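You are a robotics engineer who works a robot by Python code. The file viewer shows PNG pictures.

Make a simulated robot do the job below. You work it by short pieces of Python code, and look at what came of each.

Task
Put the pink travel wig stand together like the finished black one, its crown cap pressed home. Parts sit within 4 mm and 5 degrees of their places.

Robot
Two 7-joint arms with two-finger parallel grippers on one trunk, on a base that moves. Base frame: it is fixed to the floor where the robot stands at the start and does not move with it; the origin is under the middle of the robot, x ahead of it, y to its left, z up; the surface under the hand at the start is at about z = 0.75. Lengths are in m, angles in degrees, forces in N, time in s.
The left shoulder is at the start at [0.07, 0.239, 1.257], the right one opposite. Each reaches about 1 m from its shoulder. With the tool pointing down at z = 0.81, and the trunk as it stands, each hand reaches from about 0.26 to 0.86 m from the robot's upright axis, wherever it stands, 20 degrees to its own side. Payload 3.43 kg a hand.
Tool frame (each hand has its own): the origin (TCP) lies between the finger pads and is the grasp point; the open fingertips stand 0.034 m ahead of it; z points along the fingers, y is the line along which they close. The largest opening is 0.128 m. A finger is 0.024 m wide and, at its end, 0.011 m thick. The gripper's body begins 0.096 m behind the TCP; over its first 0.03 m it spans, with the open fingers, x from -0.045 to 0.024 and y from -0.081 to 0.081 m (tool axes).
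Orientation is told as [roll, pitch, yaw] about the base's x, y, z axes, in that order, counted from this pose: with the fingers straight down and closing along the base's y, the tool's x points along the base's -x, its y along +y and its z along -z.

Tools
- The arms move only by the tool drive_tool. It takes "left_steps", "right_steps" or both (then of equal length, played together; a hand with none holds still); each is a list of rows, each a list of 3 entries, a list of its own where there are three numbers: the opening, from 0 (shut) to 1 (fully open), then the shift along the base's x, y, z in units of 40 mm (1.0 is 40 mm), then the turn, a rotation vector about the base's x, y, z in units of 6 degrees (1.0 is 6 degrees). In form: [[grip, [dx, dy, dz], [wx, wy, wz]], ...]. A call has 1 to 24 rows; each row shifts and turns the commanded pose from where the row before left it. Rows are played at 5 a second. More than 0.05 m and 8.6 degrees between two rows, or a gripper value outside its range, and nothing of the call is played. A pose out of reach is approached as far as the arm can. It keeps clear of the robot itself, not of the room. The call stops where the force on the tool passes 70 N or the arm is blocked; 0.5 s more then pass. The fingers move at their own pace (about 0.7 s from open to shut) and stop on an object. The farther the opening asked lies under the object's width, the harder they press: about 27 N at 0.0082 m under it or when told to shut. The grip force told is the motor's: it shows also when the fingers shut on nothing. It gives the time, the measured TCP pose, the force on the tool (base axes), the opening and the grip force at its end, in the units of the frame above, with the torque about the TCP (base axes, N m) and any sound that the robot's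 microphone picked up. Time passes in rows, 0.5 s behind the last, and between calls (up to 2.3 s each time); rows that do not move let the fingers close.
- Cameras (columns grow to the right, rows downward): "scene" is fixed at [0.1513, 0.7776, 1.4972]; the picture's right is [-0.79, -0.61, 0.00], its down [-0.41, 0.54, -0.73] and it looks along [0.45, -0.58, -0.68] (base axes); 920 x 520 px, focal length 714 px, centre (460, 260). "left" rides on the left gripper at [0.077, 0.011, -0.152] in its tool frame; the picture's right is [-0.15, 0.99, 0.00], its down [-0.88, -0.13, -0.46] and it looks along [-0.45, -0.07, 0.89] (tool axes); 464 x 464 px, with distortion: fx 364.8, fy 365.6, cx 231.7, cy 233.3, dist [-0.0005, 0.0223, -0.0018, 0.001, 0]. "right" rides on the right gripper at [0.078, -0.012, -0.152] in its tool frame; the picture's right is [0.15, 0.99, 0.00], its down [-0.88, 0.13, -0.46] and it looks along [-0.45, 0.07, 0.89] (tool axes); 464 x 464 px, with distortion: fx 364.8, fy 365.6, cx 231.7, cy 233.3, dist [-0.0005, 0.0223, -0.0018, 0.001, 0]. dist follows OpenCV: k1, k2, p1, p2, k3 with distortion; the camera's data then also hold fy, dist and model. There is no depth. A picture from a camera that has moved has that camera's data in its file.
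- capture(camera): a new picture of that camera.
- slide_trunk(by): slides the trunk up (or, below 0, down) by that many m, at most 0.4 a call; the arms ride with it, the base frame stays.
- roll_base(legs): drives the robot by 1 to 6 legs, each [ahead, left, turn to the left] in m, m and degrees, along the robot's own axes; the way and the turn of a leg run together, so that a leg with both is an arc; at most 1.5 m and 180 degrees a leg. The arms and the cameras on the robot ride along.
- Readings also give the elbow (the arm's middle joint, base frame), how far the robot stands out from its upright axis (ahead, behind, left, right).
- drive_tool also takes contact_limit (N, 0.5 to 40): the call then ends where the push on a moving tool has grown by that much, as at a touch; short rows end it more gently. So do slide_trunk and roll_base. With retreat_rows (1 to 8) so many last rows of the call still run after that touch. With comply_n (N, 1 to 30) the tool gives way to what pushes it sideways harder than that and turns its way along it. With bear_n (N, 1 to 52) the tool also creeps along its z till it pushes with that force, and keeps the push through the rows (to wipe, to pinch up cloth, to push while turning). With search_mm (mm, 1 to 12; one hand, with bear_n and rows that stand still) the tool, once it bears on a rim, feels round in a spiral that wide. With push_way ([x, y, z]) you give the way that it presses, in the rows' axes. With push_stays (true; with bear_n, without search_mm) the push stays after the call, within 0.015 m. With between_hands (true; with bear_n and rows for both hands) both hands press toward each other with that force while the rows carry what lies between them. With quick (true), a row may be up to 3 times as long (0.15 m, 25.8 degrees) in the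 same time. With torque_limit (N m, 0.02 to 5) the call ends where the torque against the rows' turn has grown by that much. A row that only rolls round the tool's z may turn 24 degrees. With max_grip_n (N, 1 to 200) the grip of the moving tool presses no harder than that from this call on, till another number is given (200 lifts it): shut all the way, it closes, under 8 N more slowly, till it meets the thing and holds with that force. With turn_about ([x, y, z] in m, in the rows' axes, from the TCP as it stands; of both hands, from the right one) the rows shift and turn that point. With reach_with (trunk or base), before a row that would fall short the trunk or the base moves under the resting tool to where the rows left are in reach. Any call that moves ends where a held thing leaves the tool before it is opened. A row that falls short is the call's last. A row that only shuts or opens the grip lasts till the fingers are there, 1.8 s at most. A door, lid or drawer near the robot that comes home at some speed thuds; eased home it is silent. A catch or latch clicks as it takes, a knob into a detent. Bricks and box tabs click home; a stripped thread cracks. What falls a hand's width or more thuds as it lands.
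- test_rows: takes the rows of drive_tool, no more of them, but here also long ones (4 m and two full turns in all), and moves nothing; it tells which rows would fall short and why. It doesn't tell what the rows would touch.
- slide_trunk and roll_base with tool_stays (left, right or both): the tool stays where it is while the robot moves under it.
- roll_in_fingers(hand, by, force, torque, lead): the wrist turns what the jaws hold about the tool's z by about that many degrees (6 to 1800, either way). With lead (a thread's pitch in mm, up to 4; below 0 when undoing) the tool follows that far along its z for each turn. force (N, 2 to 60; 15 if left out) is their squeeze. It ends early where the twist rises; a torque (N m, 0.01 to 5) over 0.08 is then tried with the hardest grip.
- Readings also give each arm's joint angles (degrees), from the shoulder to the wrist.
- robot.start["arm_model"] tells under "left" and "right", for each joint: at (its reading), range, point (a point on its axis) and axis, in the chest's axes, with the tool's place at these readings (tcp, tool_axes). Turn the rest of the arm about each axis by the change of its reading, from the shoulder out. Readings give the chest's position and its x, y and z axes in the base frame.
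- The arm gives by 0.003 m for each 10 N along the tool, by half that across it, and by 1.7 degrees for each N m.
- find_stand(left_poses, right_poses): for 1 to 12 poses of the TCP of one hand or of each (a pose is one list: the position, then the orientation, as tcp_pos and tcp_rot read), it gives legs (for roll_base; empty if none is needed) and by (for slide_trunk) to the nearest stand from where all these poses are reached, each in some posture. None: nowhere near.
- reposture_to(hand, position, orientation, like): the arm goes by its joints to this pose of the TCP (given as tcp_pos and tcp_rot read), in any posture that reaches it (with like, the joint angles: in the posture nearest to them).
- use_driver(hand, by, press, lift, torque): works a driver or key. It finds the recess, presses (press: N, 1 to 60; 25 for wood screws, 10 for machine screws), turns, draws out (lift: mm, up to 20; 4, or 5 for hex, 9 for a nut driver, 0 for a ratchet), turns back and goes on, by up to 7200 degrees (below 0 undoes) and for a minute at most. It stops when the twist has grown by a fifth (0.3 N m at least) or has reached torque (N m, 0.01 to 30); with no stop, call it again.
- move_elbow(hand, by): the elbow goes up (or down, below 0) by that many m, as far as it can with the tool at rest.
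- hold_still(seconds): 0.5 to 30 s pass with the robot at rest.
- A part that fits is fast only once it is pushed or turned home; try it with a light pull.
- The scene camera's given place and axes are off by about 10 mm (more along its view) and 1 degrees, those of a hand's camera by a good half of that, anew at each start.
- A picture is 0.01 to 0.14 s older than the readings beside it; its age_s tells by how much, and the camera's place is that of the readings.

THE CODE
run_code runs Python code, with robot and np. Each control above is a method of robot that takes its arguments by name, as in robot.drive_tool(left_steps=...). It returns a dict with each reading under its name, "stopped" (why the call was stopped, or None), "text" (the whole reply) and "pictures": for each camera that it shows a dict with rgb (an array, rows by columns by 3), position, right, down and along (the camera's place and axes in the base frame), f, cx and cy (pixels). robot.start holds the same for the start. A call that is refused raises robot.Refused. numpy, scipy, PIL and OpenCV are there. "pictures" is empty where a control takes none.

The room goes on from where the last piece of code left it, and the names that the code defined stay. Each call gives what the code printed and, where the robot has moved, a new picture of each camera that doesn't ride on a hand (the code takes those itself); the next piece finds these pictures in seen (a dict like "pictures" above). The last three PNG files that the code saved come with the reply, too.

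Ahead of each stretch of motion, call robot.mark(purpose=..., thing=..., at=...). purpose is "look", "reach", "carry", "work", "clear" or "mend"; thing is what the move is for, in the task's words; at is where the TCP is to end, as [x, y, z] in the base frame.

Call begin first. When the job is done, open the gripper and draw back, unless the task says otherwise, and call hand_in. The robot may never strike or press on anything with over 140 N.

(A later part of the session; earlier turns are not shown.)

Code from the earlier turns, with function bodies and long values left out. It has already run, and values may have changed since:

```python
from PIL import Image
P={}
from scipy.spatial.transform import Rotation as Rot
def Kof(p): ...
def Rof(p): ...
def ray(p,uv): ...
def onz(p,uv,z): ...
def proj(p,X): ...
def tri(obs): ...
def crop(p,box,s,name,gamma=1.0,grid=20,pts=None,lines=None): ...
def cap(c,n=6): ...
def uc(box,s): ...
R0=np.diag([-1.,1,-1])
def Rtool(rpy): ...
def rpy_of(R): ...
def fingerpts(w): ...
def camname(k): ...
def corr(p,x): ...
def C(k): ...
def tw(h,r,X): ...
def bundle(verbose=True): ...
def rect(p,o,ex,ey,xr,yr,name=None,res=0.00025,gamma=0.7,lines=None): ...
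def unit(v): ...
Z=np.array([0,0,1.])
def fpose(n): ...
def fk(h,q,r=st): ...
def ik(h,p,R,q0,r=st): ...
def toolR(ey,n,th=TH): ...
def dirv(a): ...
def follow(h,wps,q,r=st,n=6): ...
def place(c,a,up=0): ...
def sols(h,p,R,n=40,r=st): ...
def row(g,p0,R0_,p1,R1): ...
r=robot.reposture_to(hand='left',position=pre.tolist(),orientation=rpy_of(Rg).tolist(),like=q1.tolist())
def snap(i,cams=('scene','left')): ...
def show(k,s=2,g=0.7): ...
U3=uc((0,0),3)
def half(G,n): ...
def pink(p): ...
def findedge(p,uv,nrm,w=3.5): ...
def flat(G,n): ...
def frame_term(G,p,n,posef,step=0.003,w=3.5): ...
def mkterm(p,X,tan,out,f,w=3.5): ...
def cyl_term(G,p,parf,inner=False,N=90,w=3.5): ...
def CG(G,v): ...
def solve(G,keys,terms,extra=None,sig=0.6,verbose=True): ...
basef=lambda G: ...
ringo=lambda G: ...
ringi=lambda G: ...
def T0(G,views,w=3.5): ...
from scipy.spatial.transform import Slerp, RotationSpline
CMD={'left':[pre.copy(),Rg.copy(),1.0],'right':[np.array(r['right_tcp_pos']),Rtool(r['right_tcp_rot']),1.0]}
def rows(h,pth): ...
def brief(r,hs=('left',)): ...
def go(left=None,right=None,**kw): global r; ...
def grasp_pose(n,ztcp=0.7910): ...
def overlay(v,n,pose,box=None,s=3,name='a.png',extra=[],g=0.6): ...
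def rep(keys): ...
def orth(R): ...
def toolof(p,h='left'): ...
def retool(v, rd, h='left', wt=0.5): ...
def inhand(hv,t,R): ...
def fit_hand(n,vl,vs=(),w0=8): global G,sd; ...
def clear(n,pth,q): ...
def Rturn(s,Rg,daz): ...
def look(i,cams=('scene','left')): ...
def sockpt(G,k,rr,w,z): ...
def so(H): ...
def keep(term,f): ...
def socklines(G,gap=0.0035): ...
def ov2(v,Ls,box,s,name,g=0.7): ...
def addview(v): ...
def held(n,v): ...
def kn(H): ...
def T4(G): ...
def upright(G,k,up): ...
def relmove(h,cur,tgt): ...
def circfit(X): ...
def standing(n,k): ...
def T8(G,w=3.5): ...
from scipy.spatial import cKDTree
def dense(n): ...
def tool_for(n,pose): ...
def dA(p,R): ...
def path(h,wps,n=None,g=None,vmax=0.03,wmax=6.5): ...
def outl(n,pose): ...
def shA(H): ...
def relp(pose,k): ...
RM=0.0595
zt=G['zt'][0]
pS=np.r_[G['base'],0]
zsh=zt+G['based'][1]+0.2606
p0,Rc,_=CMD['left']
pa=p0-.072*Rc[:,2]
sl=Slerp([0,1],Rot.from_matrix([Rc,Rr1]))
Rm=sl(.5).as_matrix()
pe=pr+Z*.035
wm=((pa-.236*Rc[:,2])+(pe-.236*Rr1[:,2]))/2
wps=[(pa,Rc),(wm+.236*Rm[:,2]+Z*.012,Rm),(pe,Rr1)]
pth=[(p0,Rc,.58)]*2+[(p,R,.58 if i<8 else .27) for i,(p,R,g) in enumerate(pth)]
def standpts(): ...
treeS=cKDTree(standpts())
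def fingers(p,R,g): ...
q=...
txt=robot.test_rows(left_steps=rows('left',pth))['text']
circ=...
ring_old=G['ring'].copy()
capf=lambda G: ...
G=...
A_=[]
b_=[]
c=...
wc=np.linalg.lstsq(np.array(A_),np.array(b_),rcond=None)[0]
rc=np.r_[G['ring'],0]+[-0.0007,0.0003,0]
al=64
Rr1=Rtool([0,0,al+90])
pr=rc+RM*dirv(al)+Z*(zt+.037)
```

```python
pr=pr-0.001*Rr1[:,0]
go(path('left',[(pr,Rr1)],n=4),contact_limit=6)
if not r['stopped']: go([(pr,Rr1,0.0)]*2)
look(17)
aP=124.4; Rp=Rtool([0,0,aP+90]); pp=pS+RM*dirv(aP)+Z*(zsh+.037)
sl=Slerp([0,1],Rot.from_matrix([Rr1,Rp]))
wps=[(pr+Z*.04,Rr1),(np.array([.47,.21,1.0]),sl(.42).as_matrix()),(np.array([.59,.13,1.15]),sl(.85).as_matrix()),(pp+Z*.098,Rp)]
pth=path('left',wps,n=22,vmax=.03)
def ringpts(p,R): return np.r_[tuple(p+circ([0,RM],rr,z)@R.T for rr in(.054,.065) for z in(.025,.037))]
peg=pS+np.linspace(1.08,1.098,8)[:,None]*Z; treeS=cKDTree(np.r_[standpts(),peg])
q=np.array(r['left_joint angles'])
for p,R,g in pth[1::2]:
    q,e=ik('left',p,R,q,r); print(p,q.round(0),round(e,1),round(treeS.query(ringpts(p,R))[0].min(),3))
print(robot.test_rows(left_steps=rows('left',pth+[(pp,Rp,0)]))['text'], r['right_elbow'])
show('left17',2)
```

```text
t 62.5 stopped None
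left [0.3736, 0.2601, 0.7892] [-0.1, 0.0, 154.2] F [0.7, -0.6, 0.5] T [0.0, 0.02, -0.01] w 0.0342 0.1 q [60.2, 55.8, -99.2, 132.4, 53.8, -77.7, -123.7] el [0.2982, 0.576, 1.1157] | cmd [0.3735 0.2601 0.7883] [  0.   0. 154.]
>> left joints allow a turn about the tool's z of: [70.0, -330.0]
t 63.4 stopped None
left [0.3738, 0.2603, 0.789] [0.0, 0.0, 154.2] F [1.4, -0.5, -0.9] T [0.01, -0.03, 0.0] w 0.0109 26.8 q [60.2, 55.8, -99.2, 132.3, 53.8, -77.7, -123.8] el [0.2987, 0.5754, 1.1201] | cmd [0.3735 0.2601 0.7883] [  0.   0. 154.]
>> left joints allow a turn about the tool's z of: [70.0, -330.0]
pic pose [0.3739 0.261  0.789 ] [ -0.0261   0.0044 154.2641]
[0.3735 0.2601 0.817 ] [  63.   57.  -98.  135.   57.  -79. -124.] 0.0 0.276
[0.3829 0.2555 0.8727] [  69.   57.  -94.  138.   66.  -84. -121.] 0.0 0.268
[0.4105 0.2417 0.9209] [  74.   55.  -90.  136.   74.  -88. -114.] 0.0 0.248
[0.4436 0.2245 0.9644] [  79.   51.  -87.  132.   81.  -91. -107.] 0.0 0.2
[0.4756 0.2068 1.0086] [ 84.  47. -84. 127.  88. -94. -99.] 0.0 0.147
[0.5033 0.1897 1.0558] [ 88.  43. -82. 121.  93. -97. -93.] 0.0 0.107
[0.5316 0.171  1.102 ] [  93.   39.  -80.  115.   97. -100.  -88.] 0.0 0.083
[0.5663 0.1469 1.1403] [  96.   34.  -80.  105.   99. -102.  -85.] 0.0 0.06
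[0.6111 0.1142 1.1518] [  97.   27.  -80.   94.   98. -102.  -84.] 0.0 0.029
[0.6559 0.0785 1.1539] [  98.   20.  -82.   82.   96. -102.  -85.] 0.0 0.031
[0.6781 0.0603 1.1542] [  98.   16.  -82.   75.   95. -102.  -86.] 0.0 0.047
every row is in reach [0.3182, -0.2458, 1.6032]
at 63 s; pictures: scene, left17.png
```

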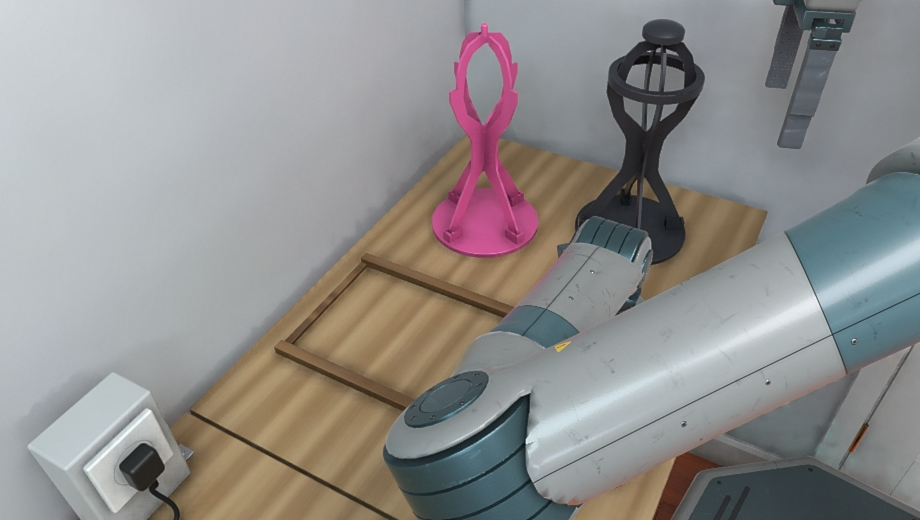

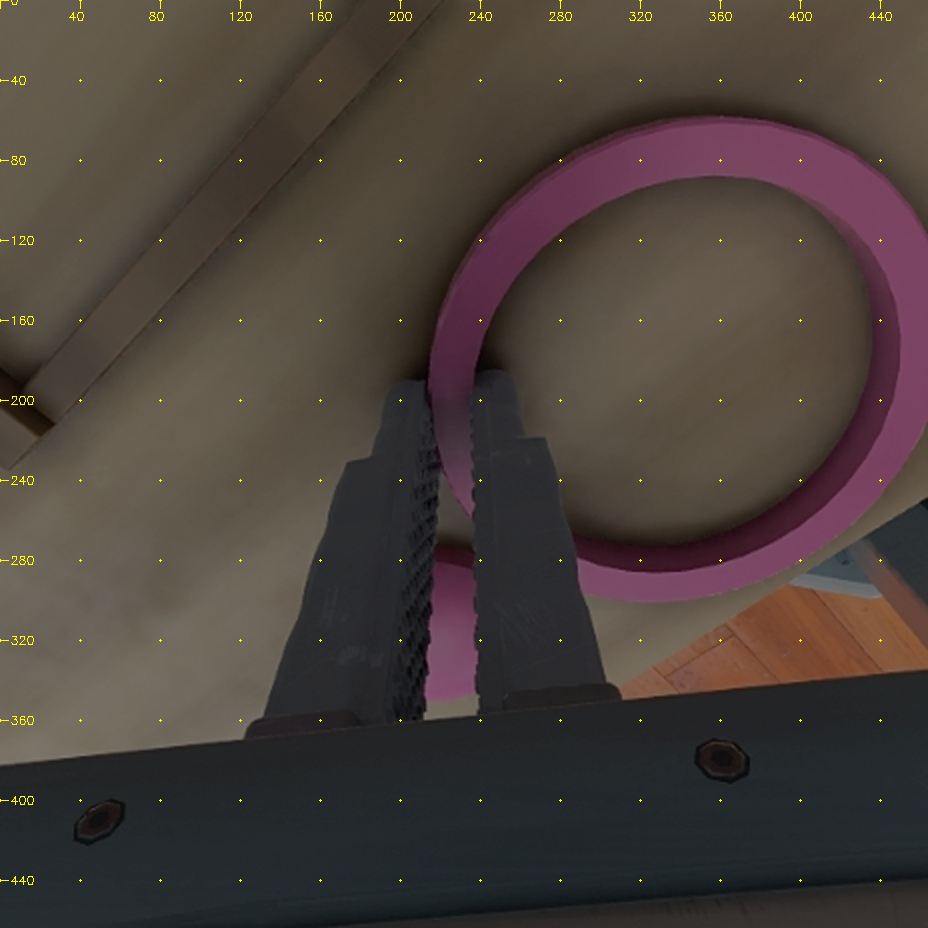

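```python
robot.mark(purpose='carry',thing='pink ring',at=pp.tolist())
go(pth); print(r['right_elbow'],r['stands out'])
look(18)
# ring in hand
def cyl3(G,p,parf,inner=False,N=120,w=3.5):
    a=np.linspace(0,2*np.pi,N,endpoint=False); u=np.c_[np.cos(a),np.sin(a),0*a]; out=-u if inner else u
    o,R,rad,h=parf(G); vw=p['position']-(o+(u*rad)@R.T); face=((vw*(out@R.T)).sum(1)>0)==(vw@R[:,2]>0)
    def pts(G,k=slice(None)):
        o,R,rad,h=parf(G); return o+(u[k]*rad+np.where(face[k],0,h)[:,None]*Z)@R.T
    return mkterm(p,pts(G),np.cross(Z,u)@R.T,out@R.T,pts,w)
def heldround(key,v):
    def f(G):
        t,R=toolof(corr(P[v],G['d'+v])); x=G[key]; return t+R@x[2:],R@R0@Rot.from_rotvec([x[0],x[1],0]).as_matrix()
    return f
for v in('left17','left18'):
    G['hR']=np.array([0,0,0,RM,.037]) if v=='left17' else G['hR']
    f=heldround('hR',v)
    for it in range(3):
        G,sd=solve(G,['hR'],[(v,cyl3(G,CG(G,v),lambda G,i=i:(*f(G),G['ringd'][i],G['ringd'][2]),bool(i),w=6 if it==0 else 3.5)) for i in(0,1)],verbose=it==2)
    rep(['hR'])
print(f(G))
Ls=outl('A',standing('A',1)(G))+outl('B',standing('B',2)(G))
crop(P['left18'],(180,20,464,320),4,'a.png',.6,grid=20,lines=[proj(CG(G,'left18'),e) for e in Ls]); crop(P['left18'],(180,20,464,320),4,'b.png',.6,grid=20)
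```

```text
t 68.3 stopped None
left [0.6784, 0.0588, 1.1543] [0.2, 0.1, -145.8] F [-0.5, -0.1, -0.6] T [0.04, 0.05, -0.01] w 0.0105 27.1 q [100.6, 16.8, -85.9, 76.5, 97.9, -99.0, -85.2] el [0.4827, 0.3321, 1.3369] | cmd [0.6781 0.0603 1.1542] [   0.     0.  -145.6]
>> left joints allow a turn about the tool's z of: [80.0, -260.0]
[0.3123, -0.2448, 1.6064] [0.771, 0.299, 0.408, 0.334]
pic pose [0.678  0.0607 1.1535] [   0.2235    0.173  -145.7969]
[('left17', 65, 0.47), ('left17', 96, 0.45)]
hR [-9.8 13.9  0.  58.6 37.6] [2.9 2.5 0.1 0.1 0.2]
[('left18', 67, 0.56), ('left18', 77, 0.61)]
hR [-9.4  6.   0.3 58.5 37.8] [3.3 3.7 0.1 0.1 0.2]
(array([0.7115, 0.0114, 1.1163]), array([[-0.827 ,  0.5621, -0.0037],
       [-0.5621, -0.827 , -0.0094],
       [-0.0083, -0.0057,  0.9999]]))
at 68 s; pictures: scene, a.png, b.png
```

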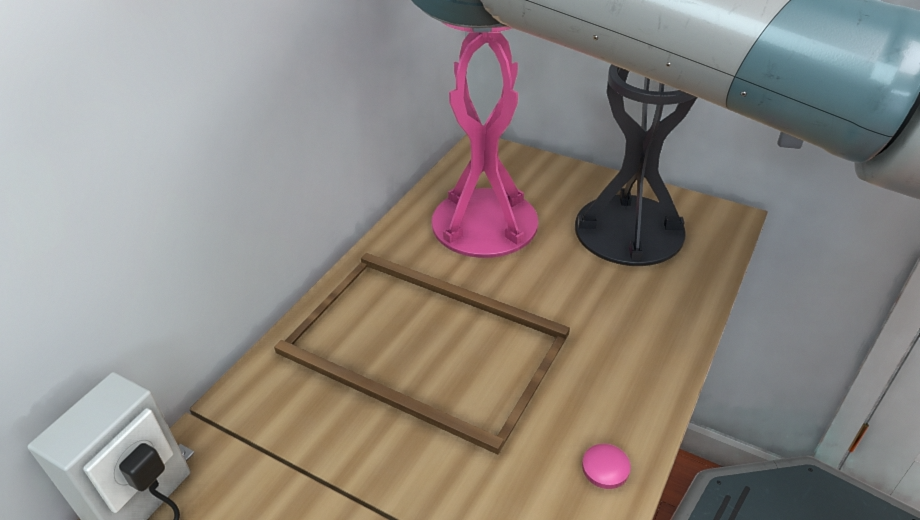

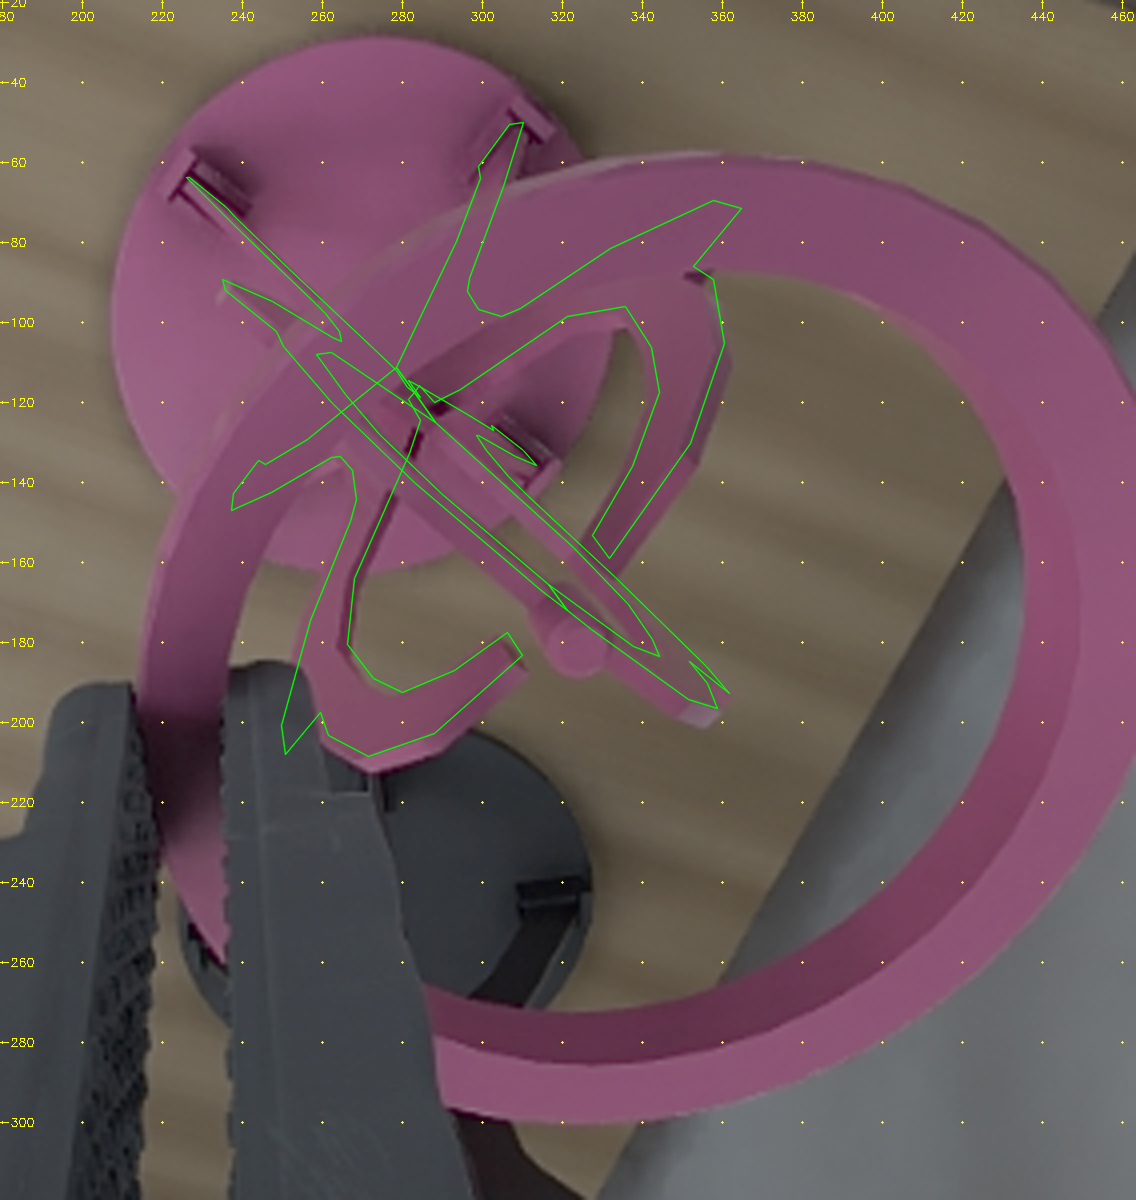

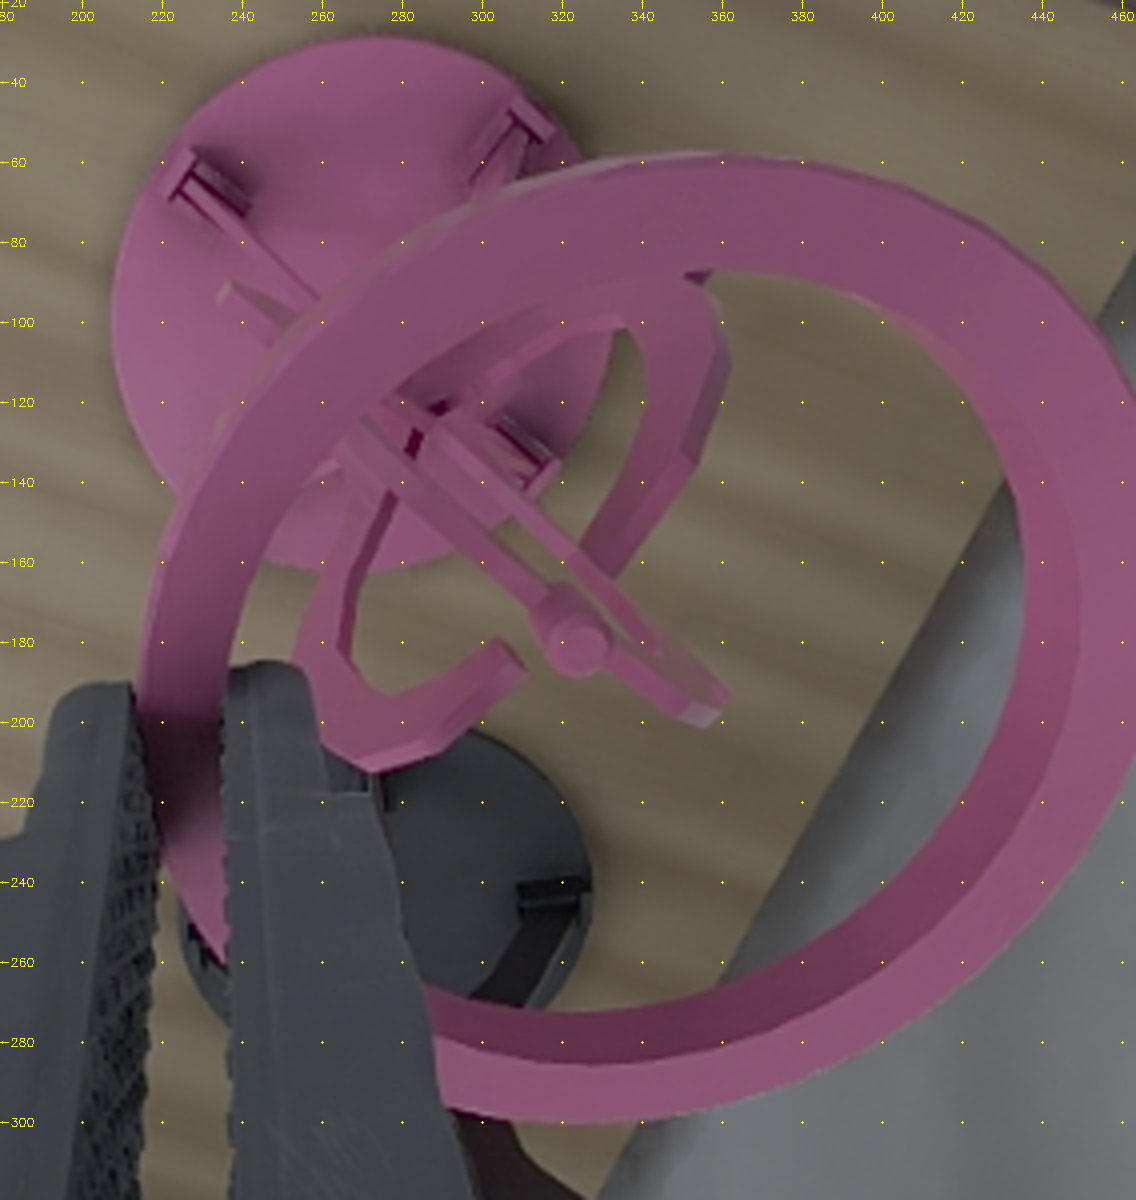

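```python
zpeg=zt+G['based'][1]+0.339
pk=onz(CG(G,'left18'),uc((180,20),4)(579,647),zpeg); print(pk,tri([(CG(G,'left18'),uc((180,20),4)(579,647)),(CG(G,'scene15'),uc((410,0),5)(372,124))]))
d=(pk-f(G)[0])*[1,1,0]; print(d)
p1=CMD['left'][0]+d-Z*(0.097-0.024)
robot.mark(purpose='carry',thing='pink ring',at=(p1-Z*.024).tolist())
go(path('left',[(p1,Rp)],n=6))
look(19)
f=heldround('hR','left19'); o,R=f(G); print(o)
crop(P['left19'],(180,20,464,320),4,'a.png',.6,grid=20,pts=proj(CG(G,'left19'),[o[0],o[1],zpeg])); crop(P['scene19'],(410,0,560,165),7,'b.png',.9)
```

```text
[0.7101 0.0116 1.0976] (array([0.7102, 0.0115, 1.0967]), [array([-0.2, -0.5]), array([ 0.2, -0.1])])
[-0.0013  0.0001 -0.    ]
t 70.1 stopped None
left [0.6783, 0.0601, 1.0817] [0.2, 0.1, -145.8] F [-0.3, 0.5, -0.5] T [0.0, 0.03, 0.02] w 0.0106 26.8 q [95.3, 18.0, -88.4, 79.9, 94.0, -93.8, -83.7] el [0.4824, 0.3418, 1.296] | cmd [0.6768 0.0605 1.0812] [   0.     0.  -145.6]
>> left joints allow a turn about the tool's z of: [80.0, -260.0]
pic pose [0.6764 0.0602 1.0792] [   0.1155    0.1004 -145.7958]
[0.7106 0.0119 1.0428]
at 70 s; pictures: scene, a.png, b.png
```

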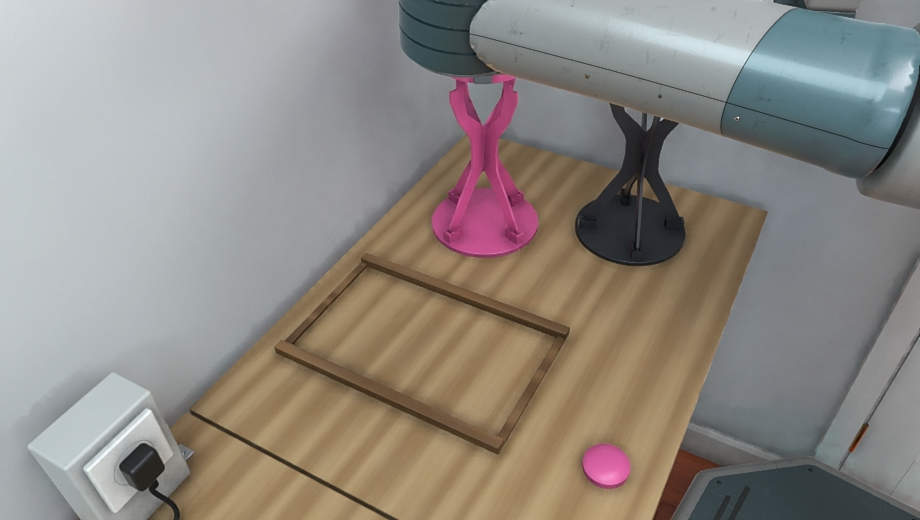

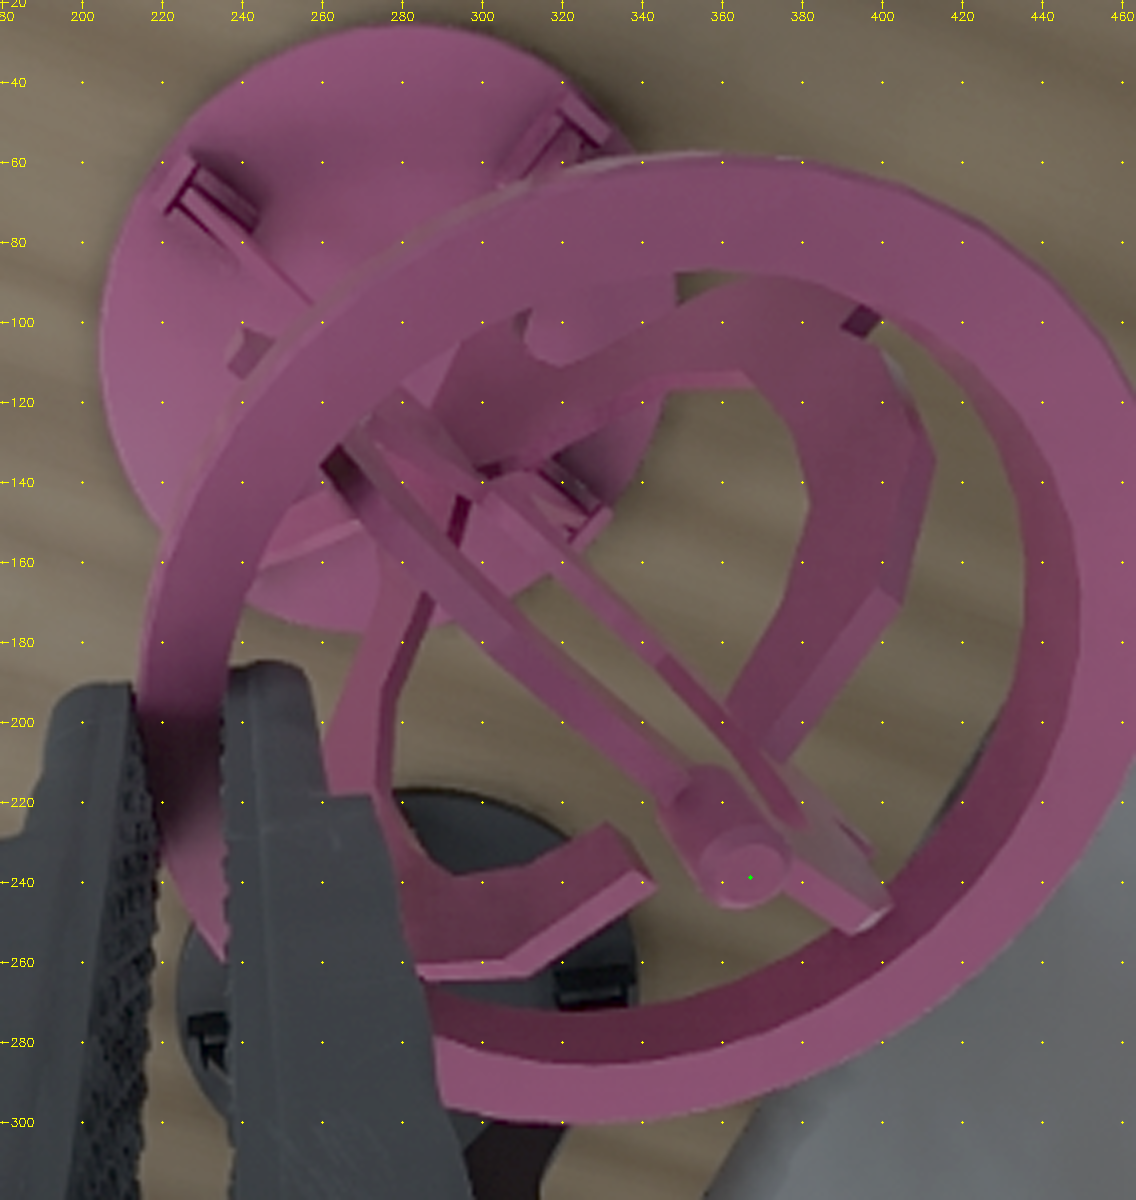

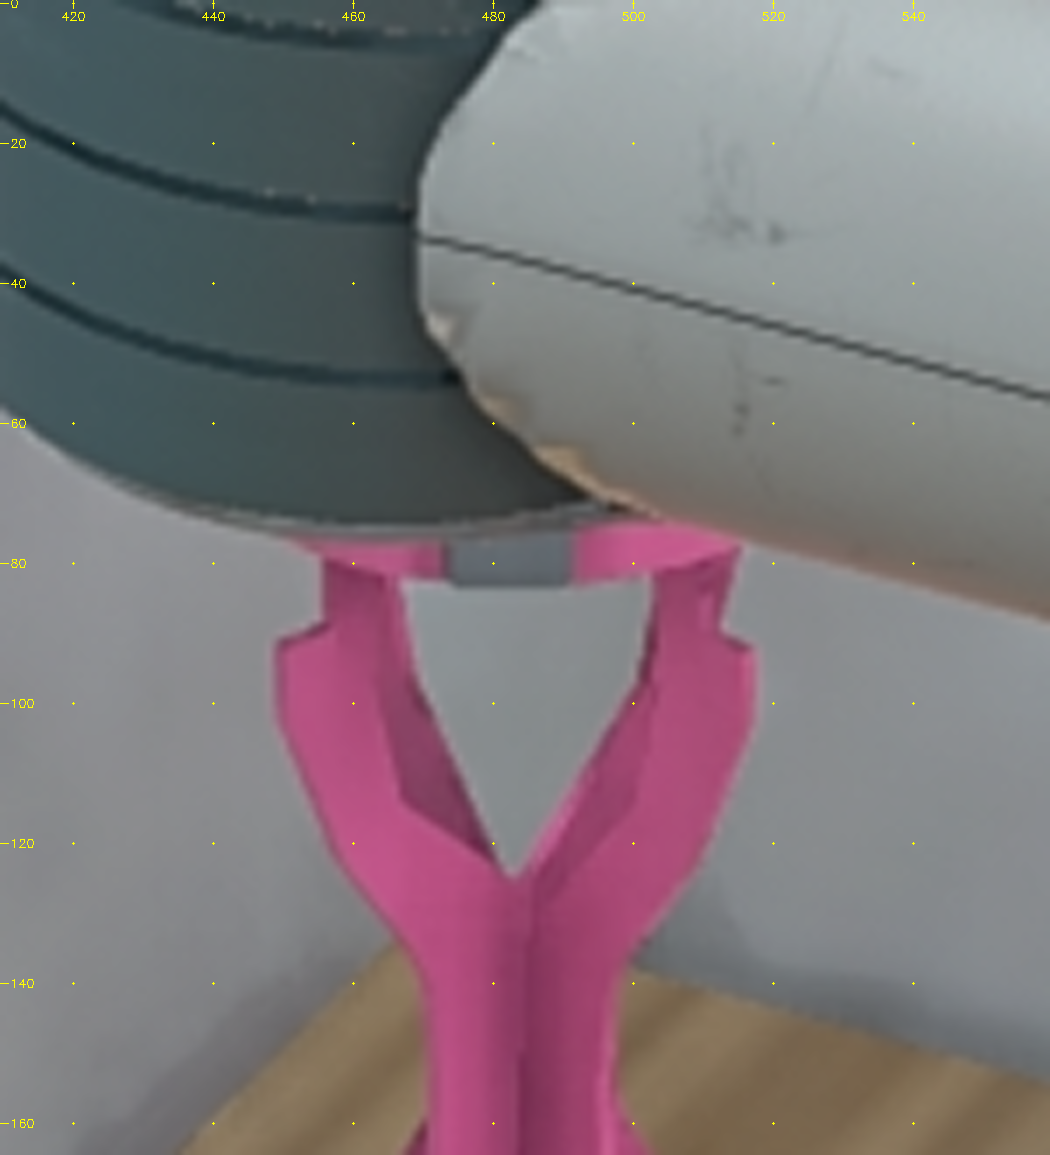

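```python
p1=CMD['left'][0]+0.0003*Rp[:,0]
robot.mark(purpose='work',thing='pink ring',at=(p1-Z*.025).tolist())
go([(p1-Z*d,Rp,0.0) for d in [.004,.008,.012,.015,.018,.021,.023,.025,.027,.0285]],contact_limit=6)
look(20)
f=heldround('hR','left20'); v='left20'
for it in range(2):
    G,sd=solve(G,['hR'],[(v,cyl3(G,CG(G,v),lambda G,i=i:(*f(G),G['ringd'][i],G['ringd'][2]),bool(i),w=6 if it==0 else 3.5)) for i in(0,1)],verbose=False)
rep(['hR']); print(f(G),zsh)
crop(P['left20'],(180,20,464,320),4,'a.png',.6,grid=20); crop(P['scene20'],(410,0,560,265),5,'b.png',.9)
```

```text
t 72.7 stopped stopped in row 10 (left hand): the force on the tool changed by as much as was asked; the commanded pose now lies on the row's line, as far along as the tool got
left [0.6787, 0.0588, 1.0581] [0.2, 0.2, -145.8] F [-0.6, 0.4, 0.3] T [0.04, 0.0, 0.01] w 0.0108 27.1 q [93.3, 18.0, -88.8, 80.2, 92.3, -92.5, -83.6] el [0.4894, 0.3399, 1.2807] | cmd [0.6787 0.0588 1.0581] [   0.2    0.2 -145.8]
>> left joints allow a turn about the tool's z of: [80.0, -250.0]
>> stopped in row 10 (left hand): the force on the tool changed by as much as was asked; the commanded pose now lies on the row's line, as far along as the tool got
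pic pose [0.6769 0.06   1.0585] [   0.292     0.1281 -145.8522]
hR [-17.2   3.8   0.3  58.6  37. ] [4.  4.6 0.1 0.1 0.2]
(array([0.7111, 0.0111, 1.0215]), array([[-0.8273,  0.5617,  0.0017],
       [-0.5617, -0.8272, -0.0144],
       [-0.0067, -0.0129,  0.9999]])) 1.0191993177761003
at 73 s; pictures: scene, a.png, b.png
```

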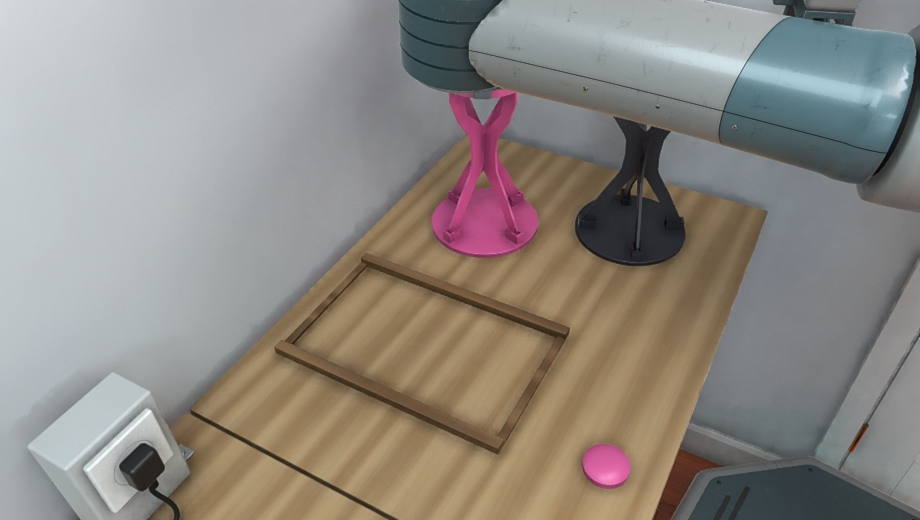

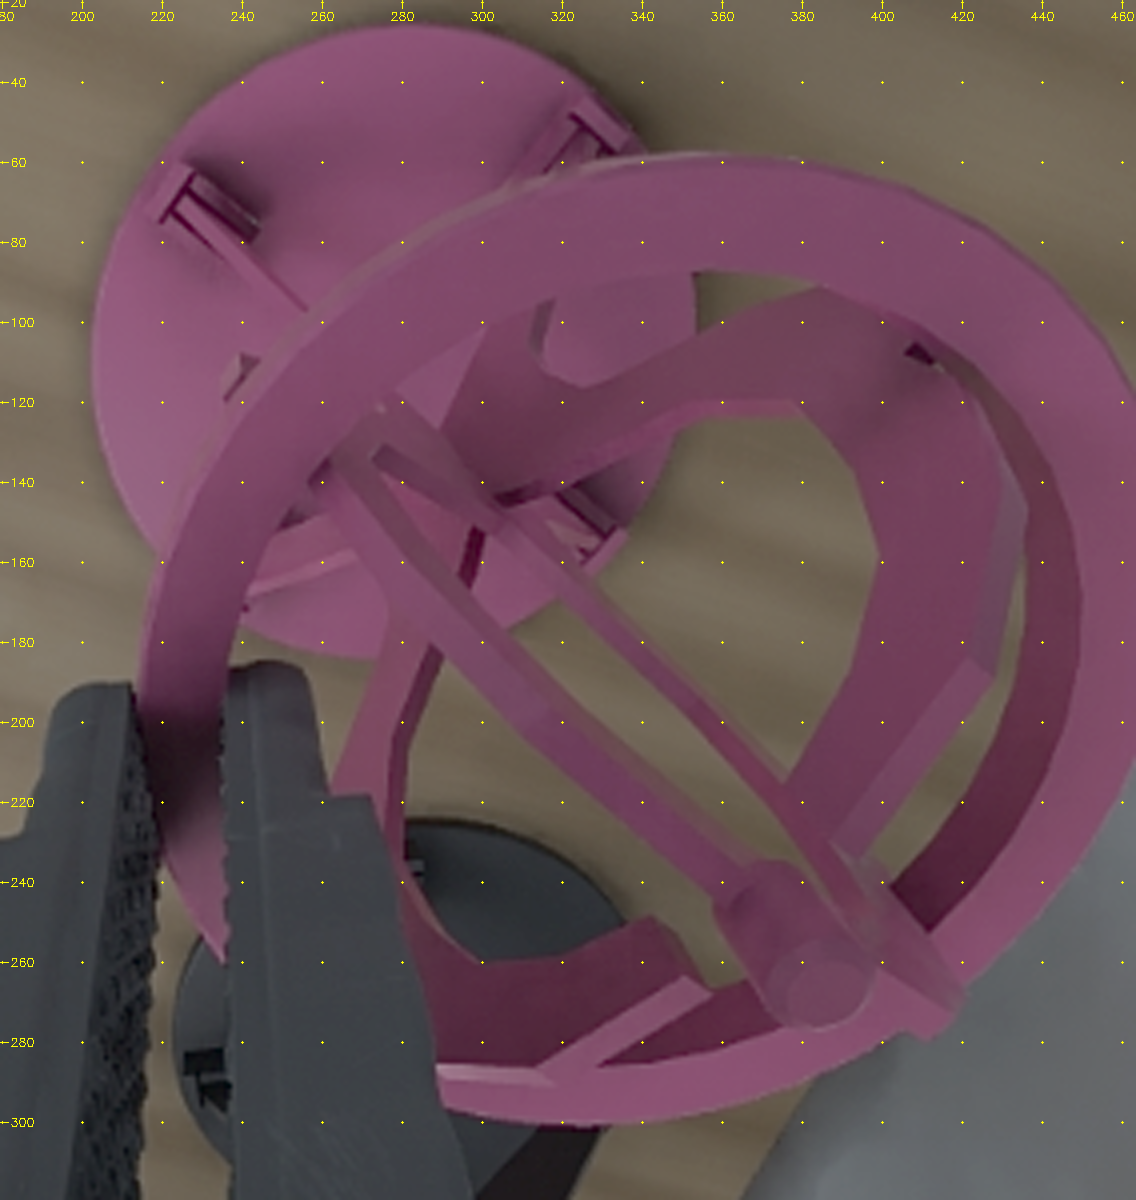

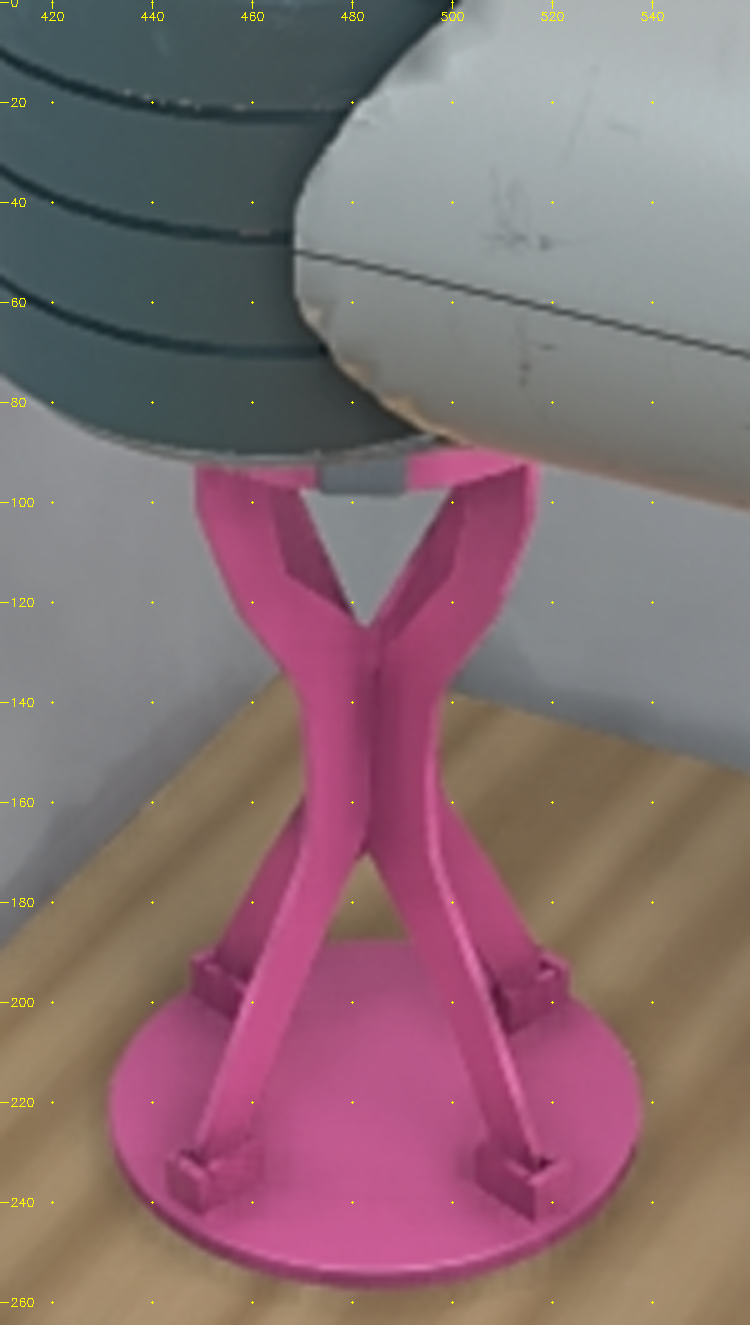

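```python
p0,Rc,_=CMD['left']
cc=np.r_[G['cap'][:2],0]+[-0.0007,0.0003,0]; Rcap=Rtool([0,0,200]); pc=cc+Z*(zt+.0355)
pa=p0+Z*.032; pb=pa+Z*.008+0.045*dirv(130)
robot.mark(purpose='clear',thing='pink ring',at=pb.tolist())
go([(p0,Rc,.17)]+path('left',[(pa,Rc),(pb,Rc)],n=6,g=.17))
look(21)
if not r['stopped']:
    sl=Slerp([0,1],Rot.from_matrix([Rc,Rcap]))
    pth=path('left',[(np.array([.47,.225,.99]),sl(.55).as_matrix()),(pc+Z*.04,Rcap)],n=18,g=.62)
    pth=[(p,R,.17 if i<2 else .62) for i,(p,R,g) in enumerate(pth)]
    robot.mark(purpose='reach',thing='crown cap',at=pc.tolist())
    go(pth); look(22)
    crop(P['left21'],(200,0,464,300),4,'a.png',.6,grid=20)
    crop(P['left22'],(0,0,464,464),3,'b.png',.6,grid=40,lines=[proj(CG(G,'left22'),circ(G['cap'],G['cap'][2],zt+z)) for z in (0,G['cap'][3])])
    crop(P['scene22'],(410,0,720,275),5,'c.png',.8)
```

```text
t 75.3 stopped None
left [0.6487, 0.0946, 1.0986] [0.2, 0.1, -145.8] F [-0.2, -0.4, 0.1] T [0.02, 0.01, -0.02] w 0.0218 0.0 q [95.8, 23.9, -86.3, 88.5, 94.8, -95.9, -80.8] el [0.4763, 0.382, 1.299] | cmd [0.6498 0.0933 1.0981] [   0.2    0.2 -145.8]
>> left joints allow a turn about the tool's z of: [90.0, -250.0]
pic pose [0.6473 0.0945 1.0975] [   0.2309    0.0309 -145.8625]
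t 79.4 stopped None
left [0.3175, 0.3074, 0.8262] [0.0, -0.3, -159.7] F [0.5, 0.2, -0.4] T [0.02, 0.02, 0.0] w 0.0793 0.1 q [64.8, 66.9, -105.2, 142.7, 52.7, -76.1, -77.9] el [0.2454, 0.6185, 1.1615] | cmd [0.3185 0.3064 0.8268] [   0.    0. -160.]
>> left joints allow a turn about the tool's z of: [110.0, -260.0]
pic pose [0.3153 0.3081 0.8268] [   0.0623   -0.3232 -159.732 ]
at 79 s; pictures: scene, a.png, b.png, c.png
```

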